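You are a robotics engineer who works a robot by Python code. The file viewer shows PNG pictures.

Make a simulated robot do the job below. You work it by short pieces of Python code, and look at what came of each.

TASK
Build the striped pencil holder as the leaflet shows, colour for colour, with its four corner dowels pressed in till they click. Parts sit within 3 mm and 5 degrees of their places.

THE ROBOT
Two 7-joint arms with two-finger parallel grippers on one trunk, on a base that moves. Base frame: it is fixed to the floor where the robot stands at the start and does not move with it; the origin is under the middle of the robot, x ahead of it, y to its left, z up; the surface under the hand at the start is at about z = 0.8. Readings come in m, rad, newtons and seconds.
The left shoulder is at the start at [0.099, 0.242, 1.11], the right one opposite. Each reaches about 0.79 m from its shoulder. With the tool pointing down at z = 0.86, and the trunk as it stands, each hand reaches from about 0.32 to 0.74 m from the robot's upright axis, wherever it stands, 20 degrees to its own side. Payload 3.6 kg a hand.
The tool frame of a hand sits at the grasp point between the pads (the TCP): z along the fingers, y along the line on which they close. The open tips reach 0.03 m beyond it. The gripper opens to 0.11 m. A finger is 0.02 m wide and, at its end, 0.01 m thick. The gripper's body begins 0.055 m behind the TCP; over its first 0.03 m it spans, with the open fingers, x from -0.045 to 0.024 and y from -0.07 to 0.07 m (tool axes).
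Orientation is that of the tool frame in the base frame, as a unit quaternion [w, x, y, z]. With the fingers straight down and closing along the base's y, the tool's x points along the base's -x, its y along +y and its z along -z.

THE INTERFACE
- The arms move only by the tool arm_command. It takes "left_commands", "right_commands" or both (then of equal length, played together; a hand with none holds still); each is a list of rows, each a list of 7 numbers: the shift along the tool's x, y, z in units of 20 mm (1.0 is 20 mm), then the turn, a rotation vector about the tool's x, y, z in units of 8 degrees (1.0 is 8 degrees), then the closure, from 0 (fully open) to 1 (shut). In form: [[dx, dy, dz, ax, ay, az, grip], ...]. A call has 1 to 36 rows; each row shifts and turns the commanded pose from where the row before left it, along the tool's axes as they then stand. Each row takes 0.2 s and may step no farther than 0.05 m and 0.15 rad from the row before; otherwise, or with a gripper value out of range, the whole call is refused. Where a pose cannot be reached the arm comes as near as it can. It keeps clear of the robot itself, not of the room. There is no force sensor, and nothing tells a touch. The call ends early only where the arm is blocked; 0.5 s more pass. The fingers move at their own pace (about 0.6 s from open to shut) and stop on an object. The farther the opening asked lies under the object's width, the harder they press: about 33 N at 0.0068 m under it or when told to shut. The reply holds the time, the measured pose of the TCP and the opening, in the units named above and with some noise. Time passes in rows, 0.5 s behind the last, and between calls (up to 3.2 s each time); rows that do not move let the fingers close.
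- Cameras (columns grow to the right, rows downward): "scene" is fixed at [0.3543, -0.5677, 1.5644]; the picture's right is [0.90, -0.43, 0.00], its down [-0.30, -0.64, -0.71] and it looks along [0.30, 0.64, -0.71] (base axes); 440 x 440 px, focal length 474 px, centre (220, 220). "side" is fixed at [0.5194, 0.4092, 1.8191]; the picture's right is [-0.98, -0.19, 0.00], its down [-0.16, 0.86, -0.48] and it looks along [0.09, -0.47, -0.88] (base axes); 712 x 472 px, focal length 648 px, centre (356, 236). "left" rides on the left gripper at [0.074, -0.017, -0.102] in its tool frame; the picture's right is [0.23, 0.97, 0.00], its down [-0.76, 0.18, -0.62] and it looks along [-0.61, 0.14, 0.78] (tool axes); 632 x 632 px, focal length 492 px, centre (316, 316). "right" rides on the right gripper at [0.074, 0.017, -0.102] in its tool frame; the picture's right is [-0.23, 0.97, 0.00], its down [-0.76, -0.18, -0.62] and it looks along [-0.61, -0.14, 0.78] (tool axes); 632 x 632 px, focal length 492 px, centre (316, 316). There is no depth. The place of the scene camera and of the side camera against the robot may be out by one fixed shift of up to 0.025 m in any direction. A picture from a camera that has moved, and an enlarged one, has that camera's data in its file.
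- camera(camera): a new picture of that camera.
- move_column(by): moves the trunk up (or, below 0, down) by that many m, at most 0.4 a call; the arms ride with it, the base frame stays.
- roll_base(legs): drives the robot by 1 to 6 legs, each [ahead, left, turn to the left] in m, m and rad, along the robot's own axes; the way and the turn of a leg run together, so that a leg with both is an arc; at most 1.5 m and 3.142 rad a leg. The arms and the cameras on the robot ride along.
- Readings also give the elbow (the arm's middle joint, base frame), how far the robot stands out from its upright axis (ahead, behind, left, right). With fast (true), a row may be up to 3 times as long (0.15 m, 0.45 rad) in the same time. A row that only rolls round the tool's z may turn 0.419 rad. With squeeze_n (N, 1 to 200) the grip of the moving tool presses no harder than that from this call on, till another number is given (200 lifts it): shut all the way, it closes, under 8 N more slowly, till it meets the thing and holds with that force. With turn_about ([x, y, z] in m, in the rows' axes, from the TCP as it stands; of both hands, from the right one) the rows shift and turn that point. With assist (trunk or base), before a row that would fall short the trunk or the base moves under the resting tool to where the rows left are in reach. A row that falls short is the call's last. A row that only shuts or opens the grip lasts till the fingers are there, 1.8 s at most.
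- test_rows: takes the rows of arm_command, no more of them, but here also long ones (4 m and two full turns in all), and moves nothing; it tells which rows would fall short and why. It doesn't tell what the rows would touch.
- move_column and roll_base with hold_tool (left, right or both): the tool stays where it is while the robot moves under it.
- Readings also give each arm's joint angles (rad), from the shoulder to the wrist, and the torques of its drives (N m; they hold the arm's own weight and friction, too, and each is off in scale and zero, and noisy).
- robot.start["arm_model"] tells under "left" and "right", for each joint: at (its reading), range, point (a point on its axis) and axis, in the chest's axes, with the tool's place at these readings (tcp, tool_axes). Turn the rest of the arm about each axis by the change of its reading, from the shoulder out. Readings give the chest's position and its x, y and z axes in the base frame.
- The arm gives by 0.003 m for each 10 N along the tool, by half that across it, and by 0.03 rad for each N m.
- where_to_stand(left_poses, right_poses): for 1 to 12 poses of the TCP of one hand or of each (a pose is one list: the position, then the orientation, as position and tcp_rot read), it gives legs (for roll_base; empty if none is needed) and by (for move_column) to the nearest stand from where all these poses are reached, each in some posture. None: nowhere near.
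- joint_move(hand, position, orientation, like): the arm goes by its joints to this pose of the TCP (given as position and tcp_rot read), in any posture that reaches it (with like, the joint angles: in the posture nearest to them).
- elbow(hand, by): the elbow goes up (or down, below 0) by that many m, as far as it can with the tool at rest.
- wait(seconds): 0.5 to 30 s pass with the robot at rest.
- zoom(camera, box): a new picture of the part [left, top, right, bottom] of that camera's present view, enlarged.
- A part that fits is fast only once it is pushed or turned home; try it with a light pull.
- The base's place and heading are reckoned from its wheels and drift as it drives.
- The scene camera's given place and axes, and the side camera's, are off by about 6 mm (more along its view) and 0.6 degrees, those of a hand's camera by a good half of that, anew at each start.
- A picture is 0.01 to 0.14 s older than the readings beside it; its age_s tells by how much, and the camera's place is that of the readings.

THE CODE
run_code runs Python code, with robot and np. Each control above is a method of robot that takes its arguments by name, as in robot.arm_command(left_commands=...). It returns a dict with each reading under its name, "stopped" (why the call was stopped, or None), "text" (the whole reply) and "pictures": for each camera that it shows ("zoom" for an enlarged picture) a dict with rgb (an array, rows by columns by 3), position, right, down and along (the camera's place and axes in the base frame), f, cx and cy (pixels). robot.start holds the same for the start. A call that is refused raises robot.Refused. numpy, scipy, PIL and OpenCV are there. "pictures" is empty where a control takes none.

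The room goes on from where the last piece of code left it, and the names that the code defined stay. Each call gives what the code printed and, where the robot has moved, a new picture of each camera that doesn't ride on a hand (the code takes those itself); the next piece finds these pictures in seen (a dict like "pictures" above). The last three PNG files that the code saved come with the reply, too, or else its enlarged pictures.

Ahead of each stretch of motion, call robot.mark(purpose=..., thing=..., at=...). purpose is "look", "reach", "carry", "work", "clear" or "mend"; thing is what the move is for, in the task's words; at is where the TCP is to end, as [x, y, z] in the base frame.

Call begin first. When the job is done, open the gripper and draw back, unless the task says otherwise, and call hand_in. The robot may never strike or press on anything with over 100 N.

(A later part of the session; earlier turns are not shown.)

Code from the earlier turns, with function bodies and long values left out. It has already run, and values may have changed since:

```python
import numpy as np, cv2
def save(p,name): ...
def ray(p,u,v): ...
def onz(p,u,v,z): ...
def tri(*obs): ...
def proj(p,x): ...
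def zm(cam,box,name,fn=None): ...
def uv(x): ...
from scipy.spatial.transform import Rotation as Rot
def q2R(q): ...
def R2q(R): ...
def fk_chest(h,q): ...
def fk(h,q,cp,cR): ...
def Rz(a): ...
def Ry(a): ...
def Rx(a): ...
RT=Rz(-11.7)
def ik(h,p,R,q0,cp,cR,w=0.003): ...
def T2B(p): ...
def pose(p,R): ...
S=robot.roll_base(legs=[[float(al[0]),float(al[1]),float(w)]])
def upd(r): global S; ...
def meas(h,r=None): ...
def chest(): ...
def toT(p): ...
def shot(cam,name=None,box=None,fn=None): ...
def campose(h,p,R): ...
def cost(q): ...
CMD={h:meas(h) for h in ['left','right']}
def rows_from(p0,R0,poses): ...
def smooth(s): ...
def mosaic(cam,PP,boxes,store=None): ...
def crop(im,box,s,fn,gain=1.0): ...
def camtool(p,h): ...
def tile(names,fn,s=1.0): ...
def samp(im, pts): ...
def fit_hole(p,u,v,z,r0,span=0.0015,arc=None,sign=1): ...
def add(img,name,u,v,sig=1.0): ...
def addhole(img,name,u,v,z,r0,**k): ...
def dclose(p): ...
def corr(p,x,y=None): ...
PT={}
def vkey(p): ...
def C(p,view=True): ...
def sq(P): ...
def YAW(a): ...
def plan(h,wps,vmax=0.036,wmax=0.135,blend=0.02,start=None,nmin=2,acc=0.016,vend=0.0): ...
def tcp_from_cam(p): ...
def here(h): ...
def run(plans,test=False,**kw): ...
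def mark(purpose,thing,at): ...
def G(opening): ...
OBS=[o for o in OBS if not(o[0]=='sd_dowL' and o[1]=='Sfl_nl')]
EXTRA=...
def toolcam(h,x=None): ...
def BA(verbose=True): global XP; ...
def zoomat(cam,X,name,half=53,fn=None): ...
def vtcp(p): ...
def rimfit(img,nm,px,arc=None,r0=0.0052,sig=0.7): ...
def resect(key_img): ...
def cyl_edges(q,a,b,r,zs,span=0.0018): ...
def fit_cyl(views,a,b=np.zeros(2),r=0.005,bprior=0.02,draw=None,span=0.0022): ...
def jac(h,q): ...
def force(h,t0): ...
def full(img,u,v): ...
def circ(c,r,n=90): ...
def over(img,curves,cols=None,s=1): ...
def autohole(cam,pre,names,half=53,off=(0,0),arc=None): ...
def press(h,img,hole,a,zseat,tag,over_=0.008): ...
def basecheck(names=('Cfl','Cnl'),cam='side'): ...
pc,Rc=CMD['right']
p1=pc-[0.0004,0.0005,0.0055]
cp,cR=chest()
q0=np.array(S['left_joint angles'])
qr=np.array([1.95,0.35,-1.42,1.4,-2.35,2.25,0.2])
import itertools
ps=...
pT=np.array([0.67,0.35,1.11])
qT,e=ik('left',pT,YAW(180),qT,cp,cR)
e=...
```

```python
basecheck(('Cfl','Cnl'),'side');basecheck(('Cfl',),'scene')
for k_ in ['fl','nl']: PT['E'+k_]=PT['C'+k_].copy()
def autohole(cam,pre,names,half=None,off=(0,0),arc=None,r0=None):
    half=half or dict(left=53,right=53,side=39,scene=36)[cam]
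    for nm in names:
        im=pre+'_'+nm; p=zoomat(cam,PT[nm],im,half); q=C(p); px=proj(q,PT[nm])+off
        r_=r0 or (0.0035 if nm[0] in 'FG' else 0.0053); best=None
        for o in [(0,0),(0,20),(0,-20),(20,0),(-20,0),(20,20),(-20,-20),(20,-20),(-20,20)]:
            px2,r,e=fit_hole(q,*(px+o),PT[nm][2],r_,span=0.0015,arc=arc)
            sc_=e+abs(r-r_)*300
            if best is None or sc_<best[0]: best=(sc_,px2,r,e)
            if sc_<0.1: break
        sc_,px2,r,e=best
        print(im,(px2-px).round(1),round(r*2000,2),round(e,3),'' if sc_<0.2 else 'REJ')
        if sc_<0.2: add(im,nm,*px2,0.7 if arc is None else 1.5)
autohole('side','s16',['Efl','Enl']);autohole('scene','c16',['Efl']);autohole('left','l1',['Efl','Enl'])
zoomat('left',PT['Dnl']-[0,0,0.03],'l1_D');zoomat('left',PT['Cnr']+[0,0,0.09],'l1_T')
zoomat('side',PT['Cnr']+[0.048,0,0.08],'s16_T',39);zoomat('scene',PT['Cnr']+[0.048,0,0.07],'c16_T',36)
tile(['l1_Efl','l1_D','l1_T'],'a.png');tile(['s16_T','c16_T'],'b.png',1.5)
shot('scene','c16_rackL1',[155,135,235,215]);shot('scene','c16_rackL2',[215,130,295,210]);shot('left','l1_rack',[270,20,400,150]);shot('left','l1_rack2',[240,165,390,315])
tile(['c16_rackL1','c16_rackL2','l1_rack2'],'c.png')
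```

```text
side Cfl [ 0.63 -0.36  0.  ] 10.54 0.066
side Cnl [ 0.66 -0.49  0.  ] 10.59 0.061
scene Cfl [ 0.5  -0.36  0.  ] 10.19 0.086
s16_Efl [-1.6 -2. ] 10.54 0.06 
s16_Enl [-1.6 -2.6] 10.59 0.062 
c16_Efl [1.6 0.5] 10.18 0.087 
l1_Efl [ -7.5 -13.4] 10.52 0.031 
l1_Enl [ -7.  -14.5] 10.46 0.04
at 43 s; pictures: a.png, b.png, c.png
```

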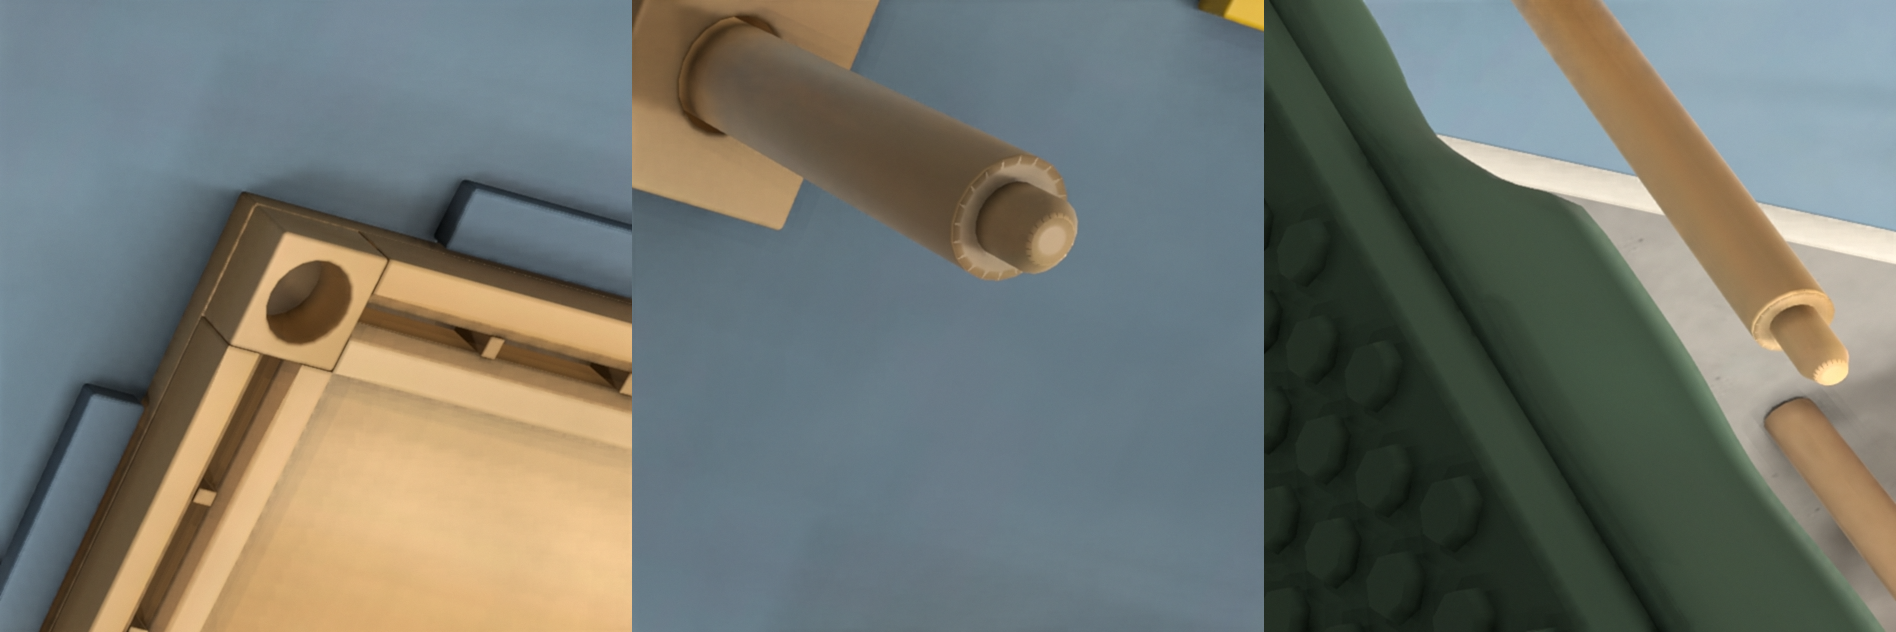

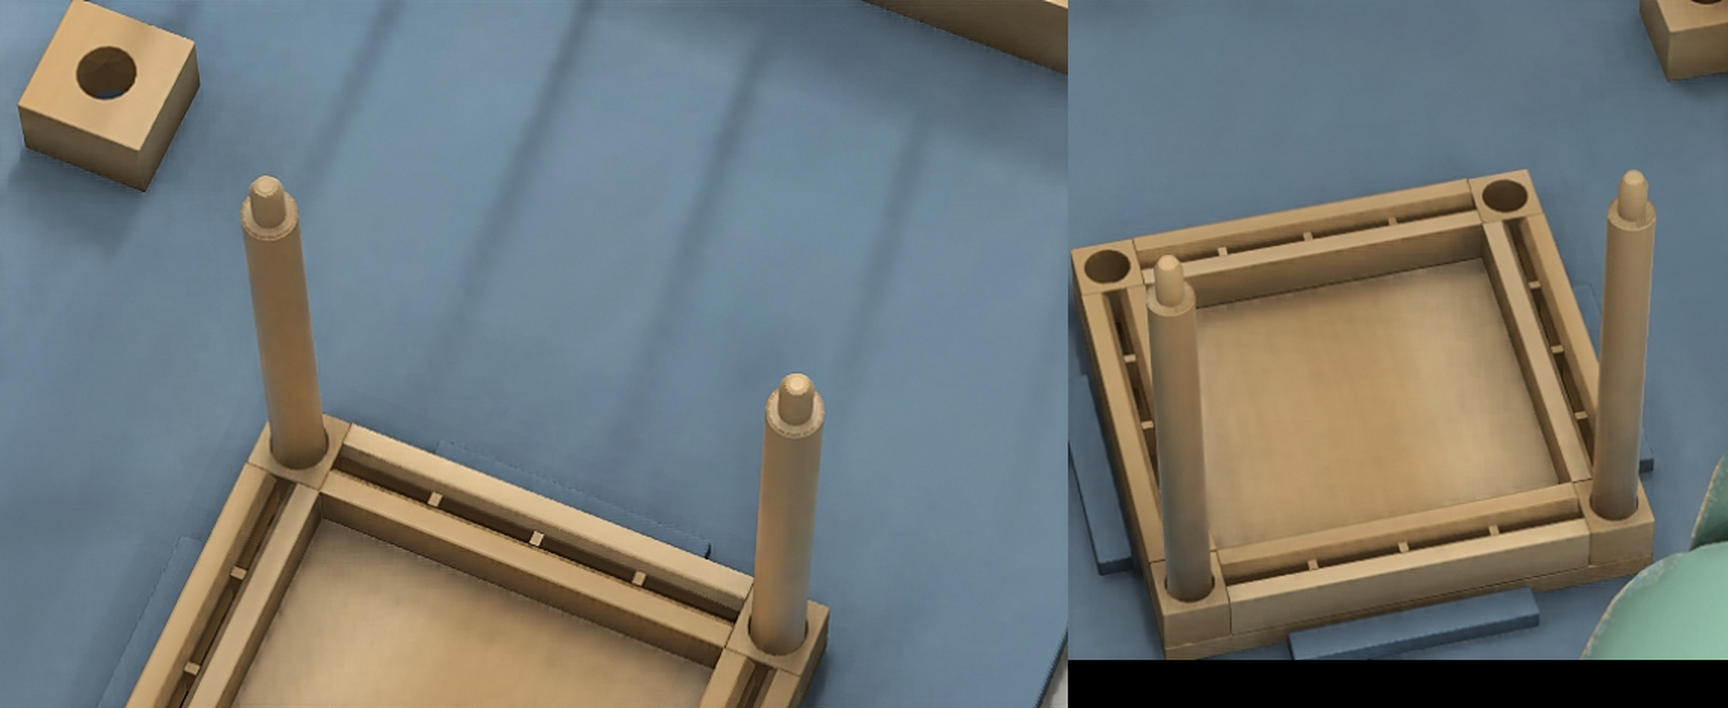

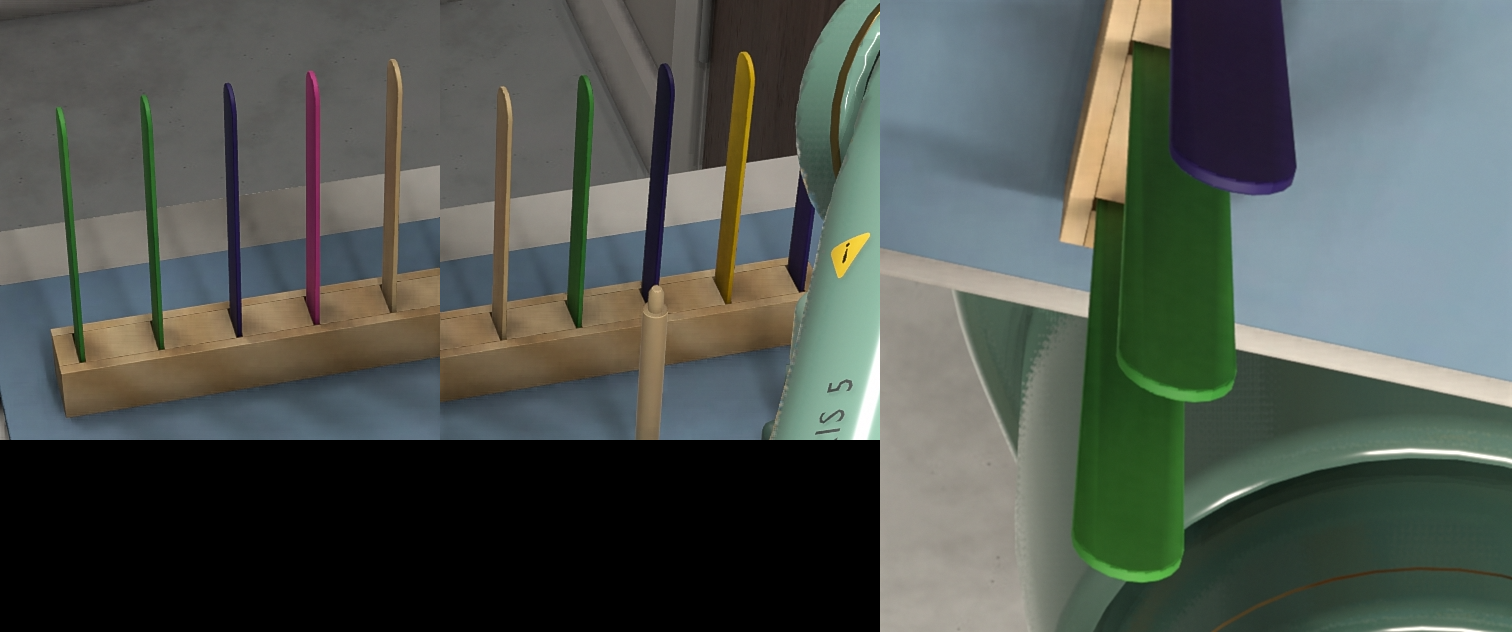

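```python
add('l1_D','Dnl',1052-632,241,1.0);add('l1_T','Tnr',1830-1264,373,1.0)
add('s16_T','Tnr',796/1.5,383/1.5);add('s16_T','Tfr',266/1.5,185/1.5)
add('c16_T','Tnr',1168/1.5-712,261/1.5);add('c16_T','Tfr',1633/1.5-712,175/1.5)
autohole('scene','c16',['Enl'])
# drop the single-camera epoch C observations from the adjustment
OBS=[o for o in OBS if o[1][0]!='C']
EXTRA.append(lambda d,cc:np.array([d['Efl'][2]-d['Bfl'][2],d['Enl'][2]-d['Bnl'][2]])/0.0001)
BA()
print(PT['Efl'],PT['Enl'])
CMD['left']=vtcp('l1');d=PT['Dnl']
ps=plan('left',[([d[0]-0.005,d[1]+0.01,1.01],YAW(180),G(0.06)),([d[0],d[1],0.968],YAW(180),G(0.045),0.02)],blend=0.03)
run({'left':ps})
shot('left','l2',fn='a.png')
```

```text
c16_Enl [1.6 0.7] 10.18 0.103 
left [-2.02  2.75 -0.2 ] [-0.13   0.312 -0.161] +- [0.38 0.66 1.13] [0.125 0.119 0.074]
right [ 1.65 -3.05 12.78] [ 0.021  0.196 -0.113] +- [0.2  0.58 1.04] [0.072 0.068 0.054]
scene [  6.12   2.22 -20.  ] [0.457 0.04  0.165] +- [1.64 1.83 1.64] [0.099 0.095 0.068]
side [  7.88 -18.5    3.47] [-0.138 -0.024  0.009] +- [1.73 2.17 1.72] [0.109 0.09  0.068]
 view left [0.7448 0.3676 1.2117] [-0.01  0.27 -0.21] [-0.009  0.011 -0.006]
 view right [0.6319 0.0713 1.0073] [ 0.33 -0.39  0.09] [0.008 0.008 0.005]
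 view right [0.6332 0.0699 1.0349] [0.57 0.02 0.18] [-0.001  0.014  0.006]
 view right [0.6338 0.0703 1.0092] [-0.56  0.53 -0.16] [-0.01  -0.014 -0.008]
 view right [0.7926 0.0105 1.0753] [-1.24 -0.5  -0.77] [ 0.    -0.018 -0.01 ]
 view right [0.796  0.0121 1.0056] [-0.22 -1.95 -0.09] [-0.036 -0.064 -0.021]
 view right [0.8374 0.0134 1.1938] [-0.08  0.61  0.95] [0.037 0.08  0.009]
 view right [0.8655 0.0122 1.0028] [0.17 0.2  0.45] [-0.013 -0.033  0.047]
 view right [0.8667 0.0098 1.0662] [ 0.4   0.84 -0.37] [-0.027  0.029 -0.052]
 view right [ 0.9225 -0.0598  1.3252] [ 0.34 -0.19  0.02] [0.048 0.004 0.018]
fingers [0.0097 0.0004 0.0298] [array([ 0.1,  0.8, -0.1, -0.9,  0. ,  0.2, -0.1, -0.3]), array([-0.2, -0.4,  0.2,  0.6, -0.3, -0.3,  0.4,  0.2])]
Ffl [0.8439 0.1737 0.8143] [0.6 0.4 1.2]
Ffr [0.8422 0.0775 0.8143] [0.6 0.3 1.2]
Fnl [0.7477 0.1754 0.8143] [0.6 0.4 1.2]
Fnr [0.746  0.0791 0.8143] [0.6 0.3 1.2]
Bfr [0.6544 0.086  0.8243] [0.6 0.3 1.2]
Bfl [0.6549 0.1822 0.8243] [0.6 0.4 1.2]
Bnr [0.5582 0.0866 0.8243] [0.6 0.4 1.2]
Bnl [0.5587 0.1828 0.8243] [0.7 0.4 1.2]
Dfr [0.7913 0.0281 0.9231] [0.6 0.3 1.2]
Dfl [0.7925 0.2387 0.9231] [0.6 0.5 1.2]
Dnl [0.7225 0.239  0.9232] [0.6 0.4 1.1]
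Dnr [0.7211 0.0286 0.9233] [0.6 0.3 1.1]
Tnr [0.5584 0.0862 0.9289] [0.6 0.4 1.2]
Tfr [0.6559 0.086  0.9296] [0.6 0.4 1.2]
rms 0.4326877295255342 [('sd_dowR', 'Sfr_nl', [-2.6, 0.6]), ('sd_dowR', 'Snr_nl', [-2.4, 0.9])]
[0.6556 0.1822 0.8243] [0.5594 0.1827 0.8243]
left t 45.7 n 9 at [0.7223 0.2391 0.9674] err mm [-0.15  0.09 -0.64] deg [-0.13 -0.33 -0.06] open 0.045 q [1.799, 0.414, -1.419, 1.548, -2.313, 2.135, 0.396]
at 46 s; pictures: scene, side, a.png
```

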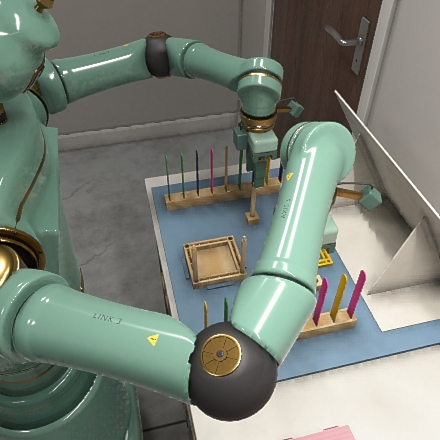

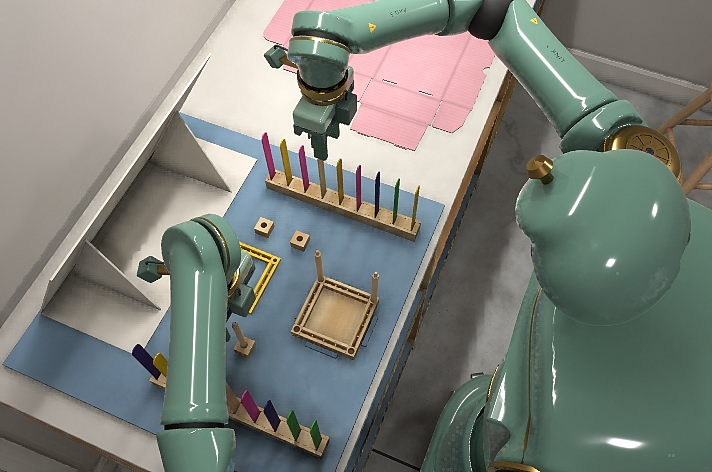

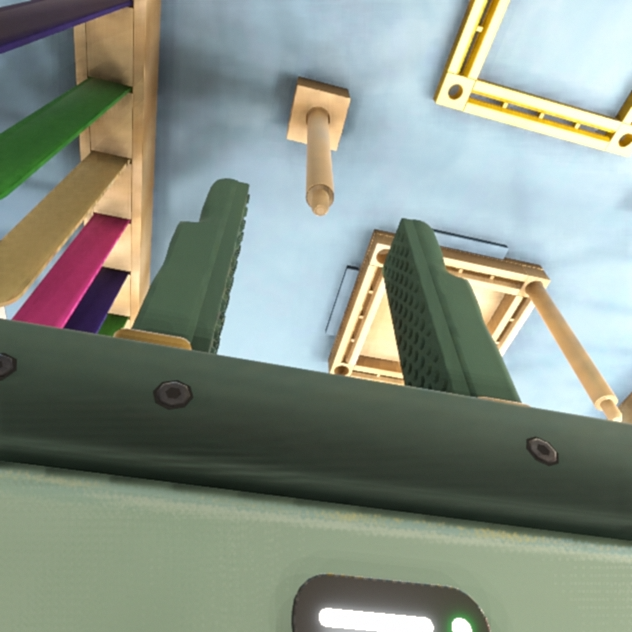

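```python
autohole('left','l2',['Fnl','Fnr','Enl']);resect('l2')
zoomat('left',PT['Dnl'],'l2_tip');zoomat('left',PT['Tfr'],'l2_T')
tile([over('l2_tip',[circ(PT['Dnl'],0.0018),circ(PT['Dnl']-[0,0,0.01],0.005)]),over('l2_T',[circ(PT['Tfr'],0.0018),circ(PT['Tfr']-[0,0,0.01],0.005)])],'a.png')
print(vtcp('l2')[0])
```

```text
l2_Fnl [3.2 6.4] 7.1 0.03 
l2_Fnr [2.6 5.1] 7.07 0.038 
l2_Enl [1.4 4.9] 10.64 0.057 
resect [-0.3  -0.46  0.11] [0.015 0.017 0.008] res [-0.6 -0.7  0.2  0.8  0.5 -0.2]
[0.7226 0.2394 0.967 ]
at 46 s; pictures: a.png
```

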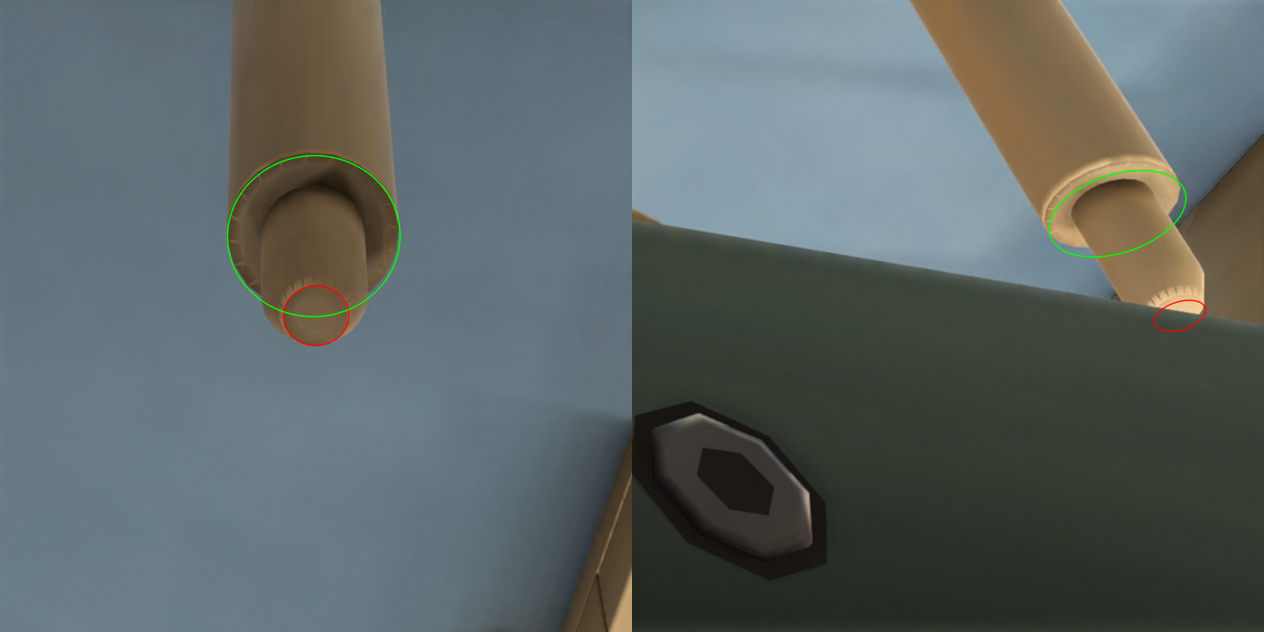

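```python
add('l2_tip','Dnl',315.5,315,1.5)
def grasp_dowel(h,img,dn,hole,lms,tag):
    CMD[h]=vtcp(img); d=PT[dn]
    ps=plan(h,[([d[0],d[1],0.945],YAW(180),G(0.035)),([d[0],d[1],0.904],None,G(0.022))],vmax=0.02)
    run({h:ps})
    shot(h,tag);autohole(h,tag,lms);resect(tag)
    pg,Rg=vtcp(tag);rel=Rg.T@(d-pg);print(pg,rel,np.degrees(Rot.from_matrix(Rg@YAW(180).T).as_rotvec()))
    zoomat(h,d-[0,0,0.005],tag+'_tip')
    tile([tag,over(tag+'_tip',[circ(d,0.0018),circ(d-[0,0,0.01],0.005)])],'a.png')
    assert abs(rel[1])<0.002 and abs(rel[0])<0.004
    CMD[h]=(pg,Rg)
    run({h:[(np.array([pg[0],d[1],pg[2]]),Rg,1.0)]})
    tgt=np.r_[PT[hole][:2]-[d[0]-pg[0],0],pg[2]+0.0265]
    mark('carry','corner dowel',np.r_[tgt[:2],pg[2]+0.006])
    p0_=CMD[h][0]
    ps=plan(h,[(p0_+[0,0,0.046],None,1,0.015),(tgt+[0,0,0.02],None,1),(tgt,None,1,0.012)],blend=0.015)
    run({h:ps})
    return pg
pg=grasp_dowel('left','l2','Dnl','Enl',['Fnl'],'l3')
shot('left','l4');autohole('left','l4',['Enl'],arc=(-100,100));resect('l4');print(vtcp('l4')[0])
zoomat('left',PT['Enl']+[0,0,0.008],'l4_tip')
zoomat('side',PT['Enl']+[0,0,0.012],'s17',39);zoomat('scene',PT['Enl']+[0,0,0.012],'c17',36)
tile(['l4','l4_tip'],'b.png');tile(['s17','c17'],'c.png')
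```

```text
left t 47.4 n 5 at [0.7202 0.2381 0.9055] err mm [-2.28 -0.94  1.46] deg [ 0.05  0.28 -0.01] open 0.0223 q [1.676, 0.417, -1.443, 1.557, -2.356, 2.026, 0.454]
l3_Fnl [-2.8 35.3] 7.15 0.04 
resect [-0.08 -1.83 -0.67] [ 0.047  0.004 -0.016] res [-0.  -0.2]
[0.7221 0.2386 0.9048] [ 0.0003 -0.0005 -0.0185] [0.0663 0.2355 0.0039]
left t 48.0 n 1 at [0.7219 0.2393 0.9053] err mm [-0.15  0.29  0.54] deg [-0.    0.08  0.05] open 0.0091 q [1.676, 0.415, -1.443, 1.553, -2.354, 2.028, 0.45]
left t 50.8 n 12 at [0.5591 0.1825 0.9317] err mm [ 0.18 -0.13  0.42] deg [-0.    0.09  0.01] open 0.0091 q [1.616, 0.347, -1.358, 2.103, -2.433, 2.236, 0.934]
l4_Enl [ 4.1 -8.2] 10.85 0.03 
resect [-0.26  0.47  0.17] [-0.013 -0.006 -0.002] res [-0.1  0.1]
[0.5586 0.1827 0.9319]
at 51 s; pictures: scene, side, a.png, b.png, c.png
```

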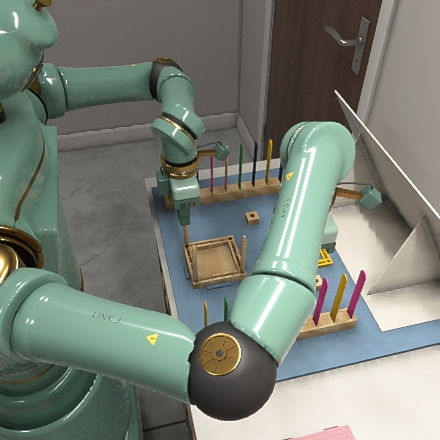

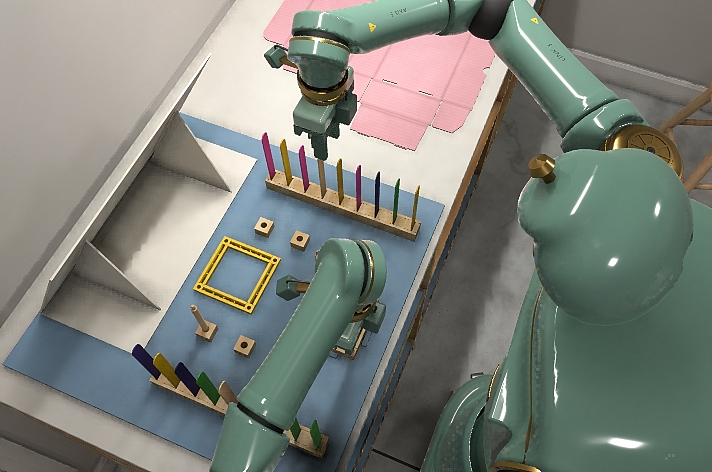

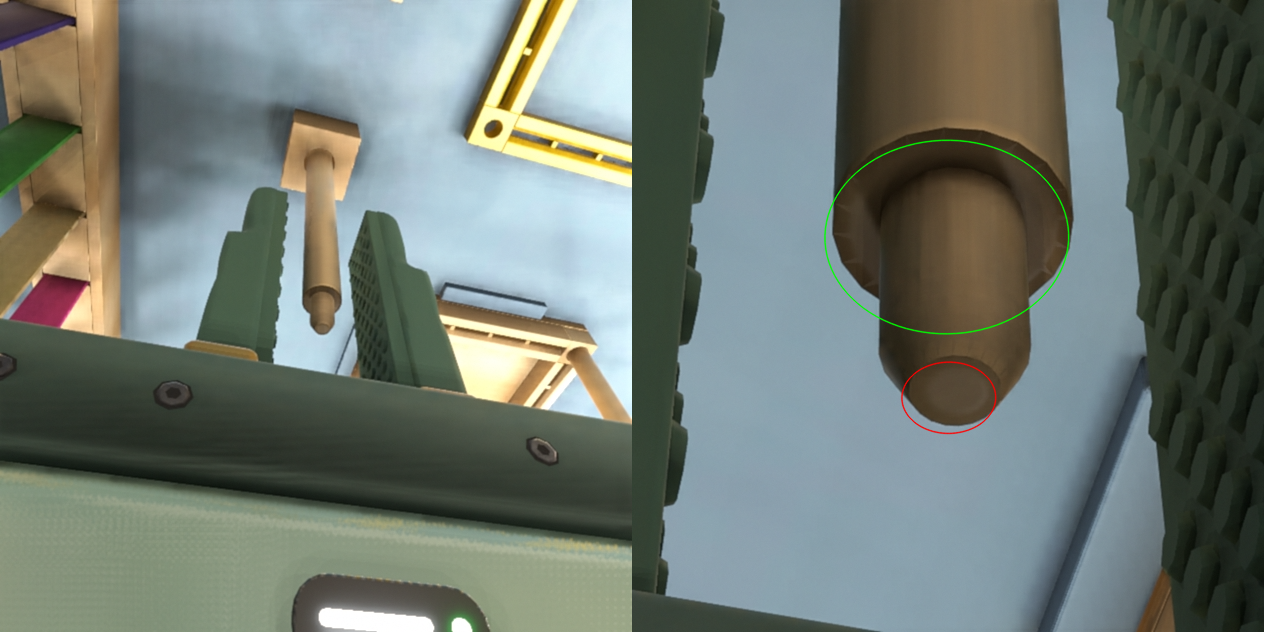

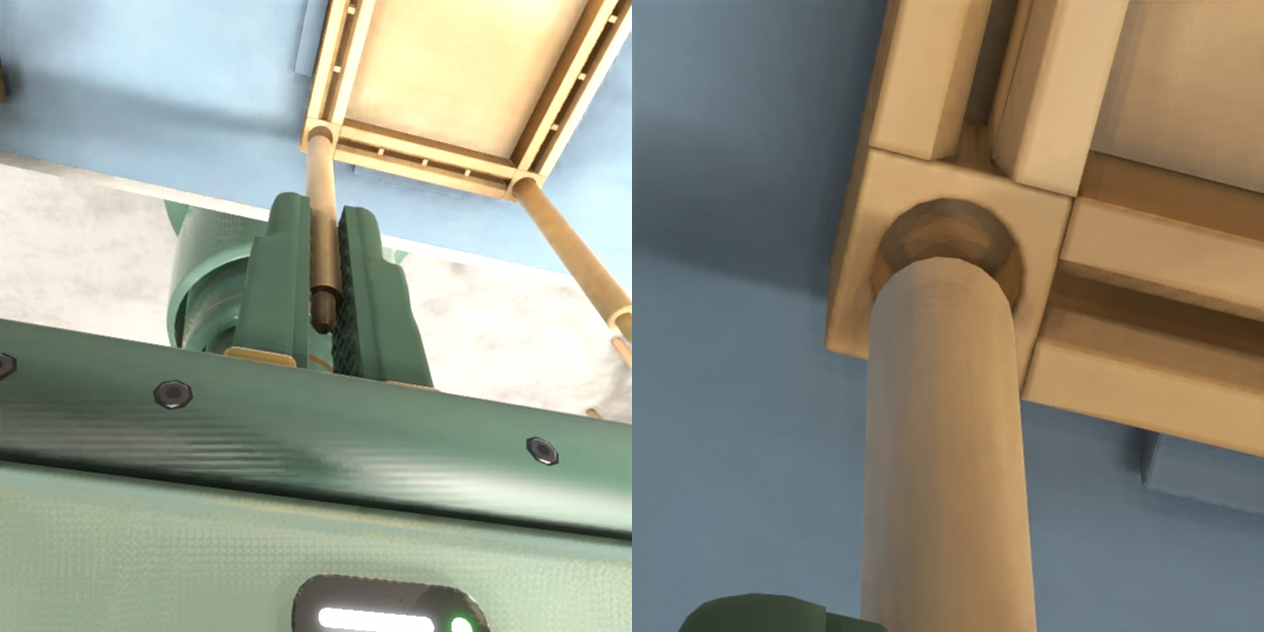

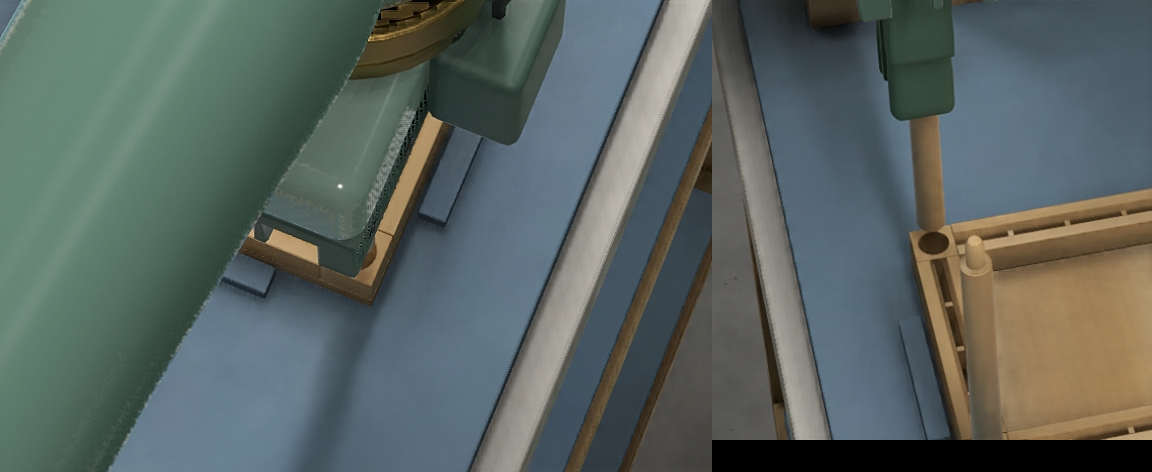

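```python
a,b=fit_cyl({'l4_tip':(0.84,0.875),'c17':(0.84,0.885)},PT['Enl'][:2].copy(),bprior=0.01)
print('off mm',(a-PT['Enl'][:2])*1e3)
assert np.linalg.norm(a-PT['Enl'][:2])<0.002
shot('left','l4_top',[270,260,376,366])
t0=press('left','l4','Enl',a,pg[2]+0.006,'l5')
shot('left','l5_top',[270,260,376,366]);shot('left','l5_tip',[268,85,374,191]);shot('left','l5')
zoomat('scene',PT['Enl']+[0,0,0.012],'c18',36)
tile(['l5_tip','l4_top','l5_top'],'a.png')
print(pg[2]+0.006)
```

```text
axis at 0.825 [0.5592 0.1831] slope deg [ 0.03 -0.21] dia 9.95 {'l4_tip': 0.023, 'c17': 0.067}
off mm [-0.2034  0.4567]
left t 52.2 n 6 at [0.5576 0.1808 0.9099] err mm [-1.2  -1.43  7.08] deg [ 0.22 -0.53  0.11] open 0.0091 q [1.578, 0.346, -1.4, 2.1, -2.475, 2.197, 0.953]
F [ -1.8762  -2.3276 -18.0672]
0.9107675976309558
at 52 s; pictures: scene, side, a.png
```

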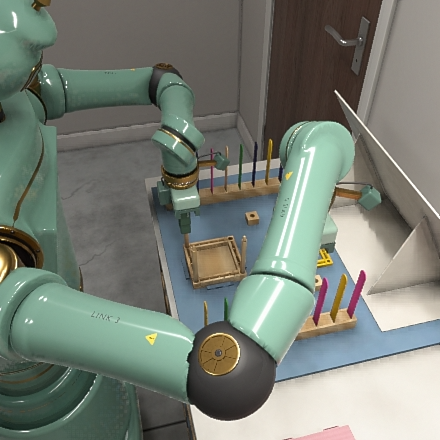

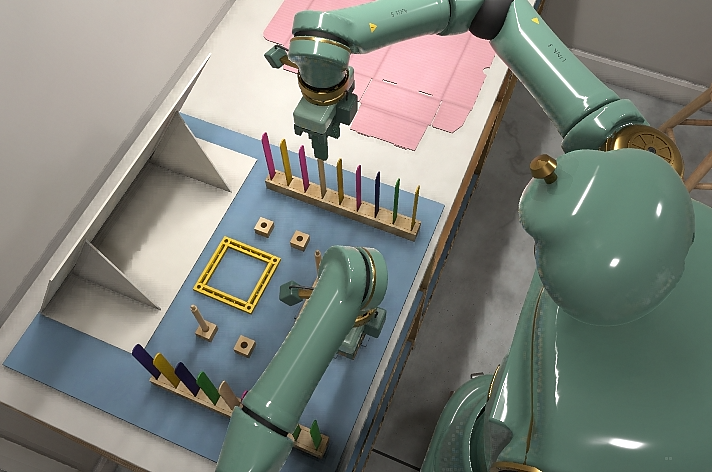

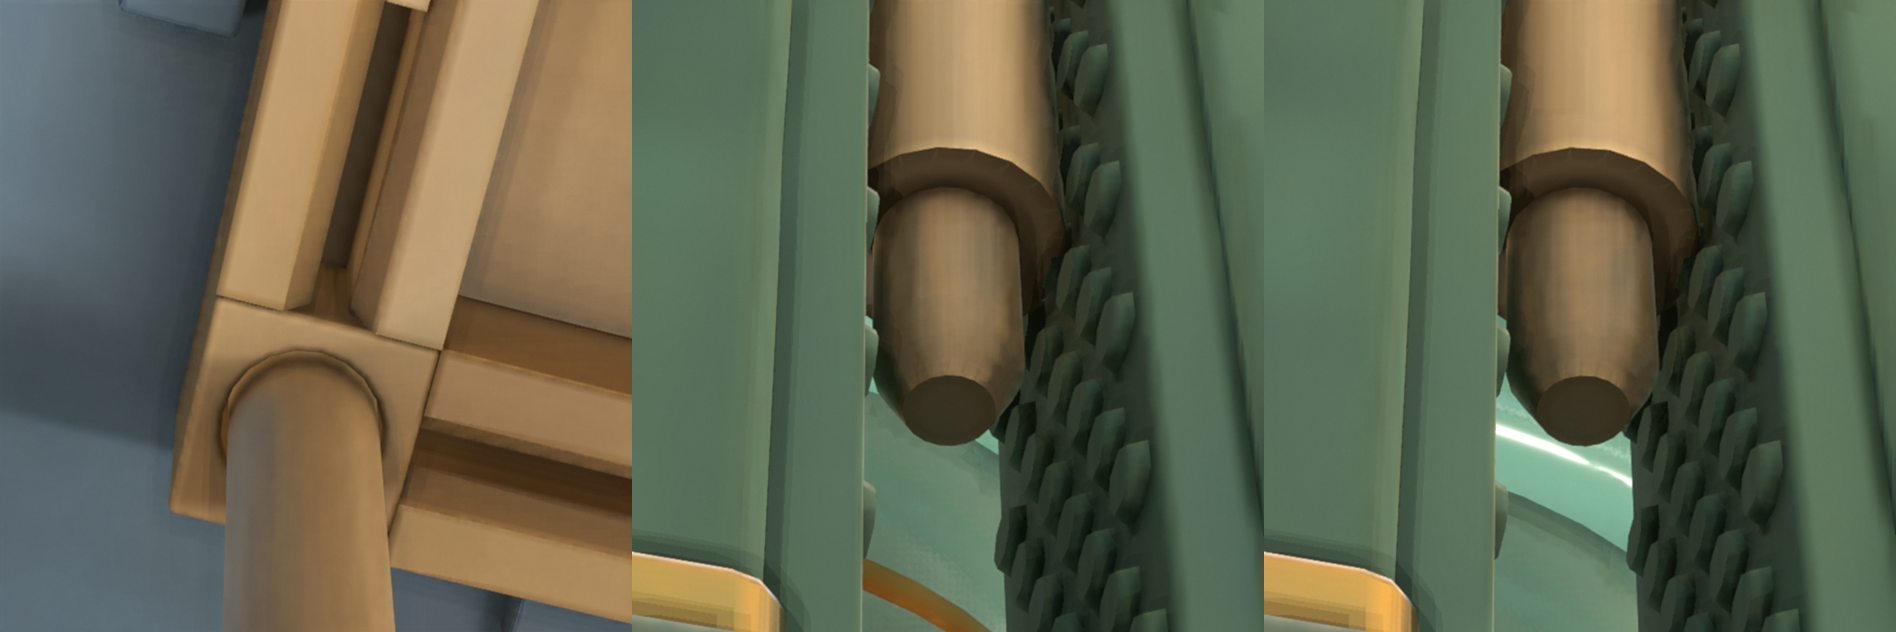

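```python
pc,Rc=CMD['left']
ps=[(pc+[0,0,z],Rc,1) for z in(-0.002,-0.002,0.003,0.008,0.0108)]
r=run({'left':ps}); print('F',force('left',t0))
shot('left','l6_top',[270,260,376,366]);shot('left','l6_tip',[268,85,374,191])
zoomat('scene',PT['Enl']+[0,0,0.012],'c19',36)
tile(['l5_tip','l6_tip','l6_top'],'a.png');tile(['c18','c19'],'b.png',1.8)
```

```text
left t 53.5 n 5 at [0.5586 0.1809 0.9132] err mm [-0.19 -1.38 -0.34] deg [0.02 0.06 0.07] open 0.0091 q [1.583, 0.349, -1.391, 2.096, -2.459, 2.199, 0.944]
F [0.2361 2.5334 1.0968]
at 54 s; pictures: scene, side, a.png, b.png
```

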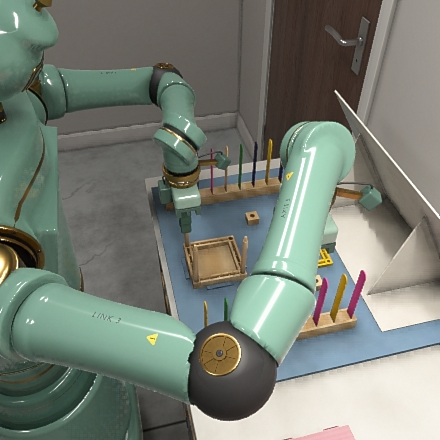

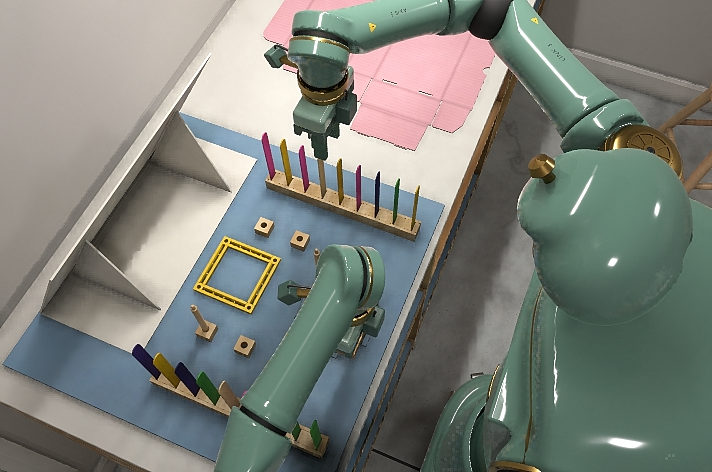

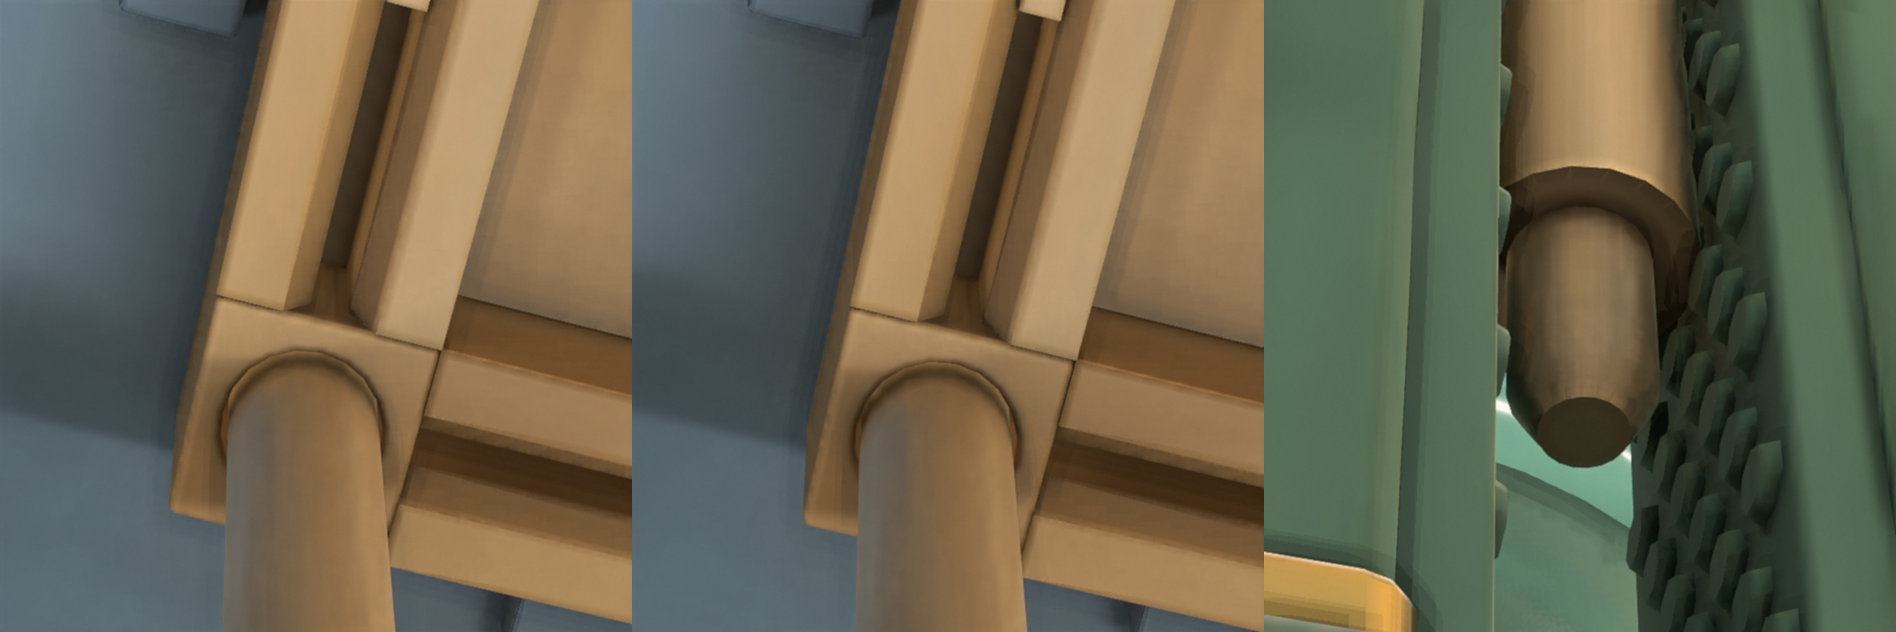

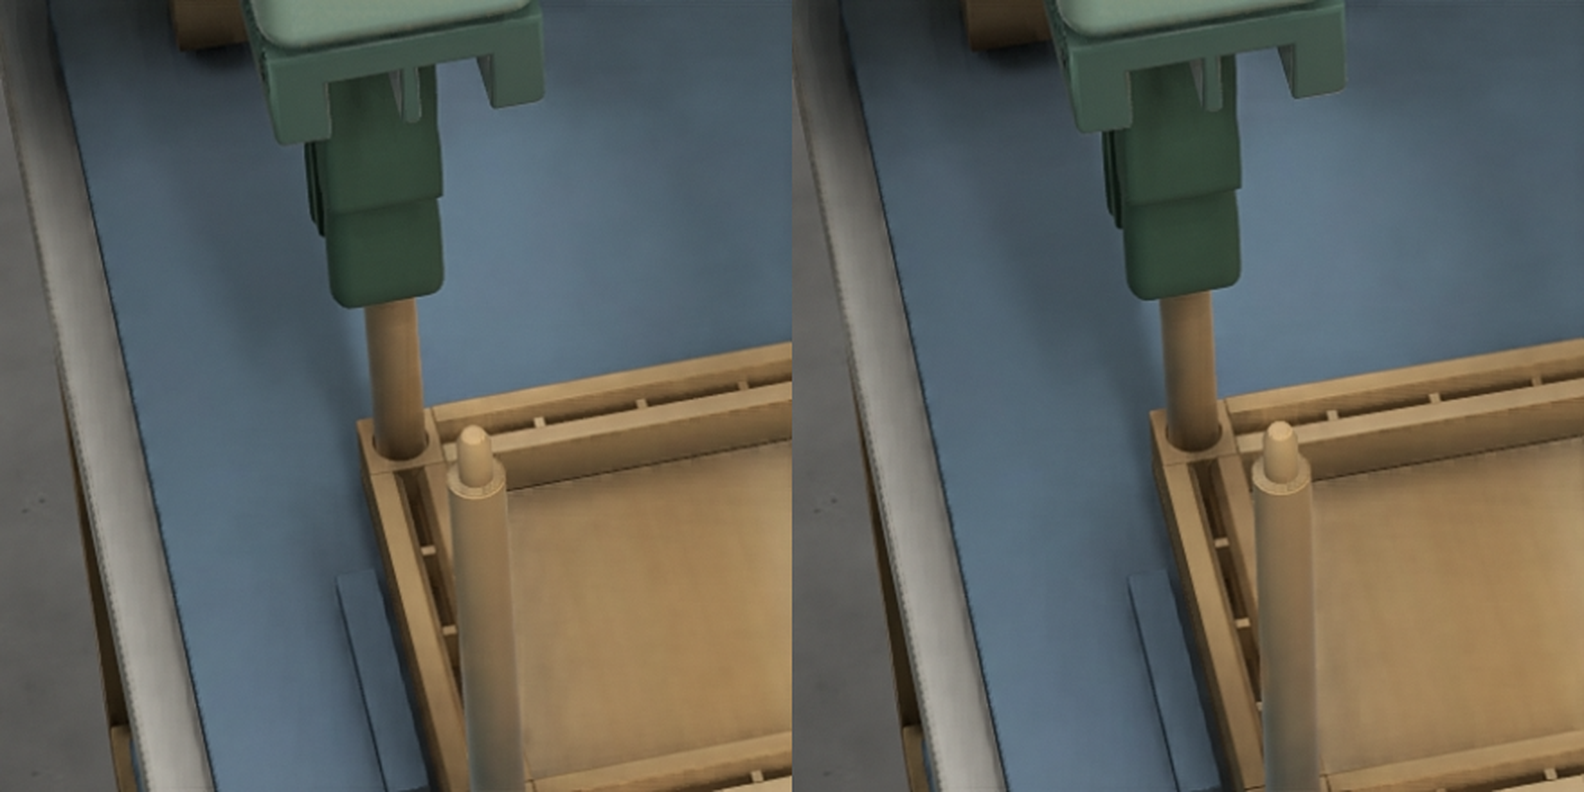

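```python
pc,Rc=CMD['left']
mark('clear','corner dowel',np.r_[pc[:2],0.985])
p1=pc+[0.0002,0.0005,-0.005]
run({'left':[(p1,Rc,1),(p1,Rc,G(0.03))]})
d=PT['Dfl']
mark('reach','corner dowel',np.r_[d[:2],0.904])
ps=plan('left',[(np.r_[p1[:2],0.985],None,G(0.035),0.025),([d[0]-0.02,d[1],0.985],YAW(180),G(0.04)),([d[0]-0.001,d[1],0.965],YAW(180),G(0.04),0.02)],blend=0.02)
run({'left':ps})
shot('left','l7');autohole('left','l7',['Ffl','Fnl','Fnr']);resect('l7');print(vtcp('l7')[0])
zoomat('left',d,'l7_tip')
tile(['l7',over('l7_tip',[circ(d,0.0018),circ(d-[0,0,0.01],0.005)])],'a.png')
basecheck(('Efl',),'scene')
zoomat('scene',PT['Enl']+[0.04,0,0.06],'c20',36);zoomat('side',PT['Enl']+[0.02,-0.04,0.06],'s20',39);tile(['s20','c20'],'b.png',1.5)
```

```text
left t 54.2 n 2 at [0.5593 0.1817 0.9083] err mm [ 0.34 -1.01 -0.29] deg [-0.08 -0.29  0.1 ] open 0.0301 q [1.573, 0.354, -1.4, 2.105, -2.471, 2.189, 0.953]
left t 57.2 n 13 at [0.7936 0.2372 0.9636] err mm [ 2.09 -1.43 -1.37] deg [-0.28 -0.14  0.07] open 0.0398 q [1.827, 0.26, -1.473, 1.127, -2.283, 2.063, 0.171]
l7_Ffl [-3.3  5.3] 7.09 0.031 
l7_Fnl [ 2.5 -0.1] 7.28 0.108 
l7_Fnr [-1.7 -5.9] 6.98 0.023 
resect [-0.47  0.21 -1.56] [-0.012 -0.034  0.15 ] res [ 0.2 -0.1 -0.4 -1.5  0.   1.8]
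[0.7942 0.2379 0.965 ]
scene Efl [ 0.35 -0.78  0.  ] 10.22 0.097
at 57 s; pictures: scene, side, a.png, b.png
```

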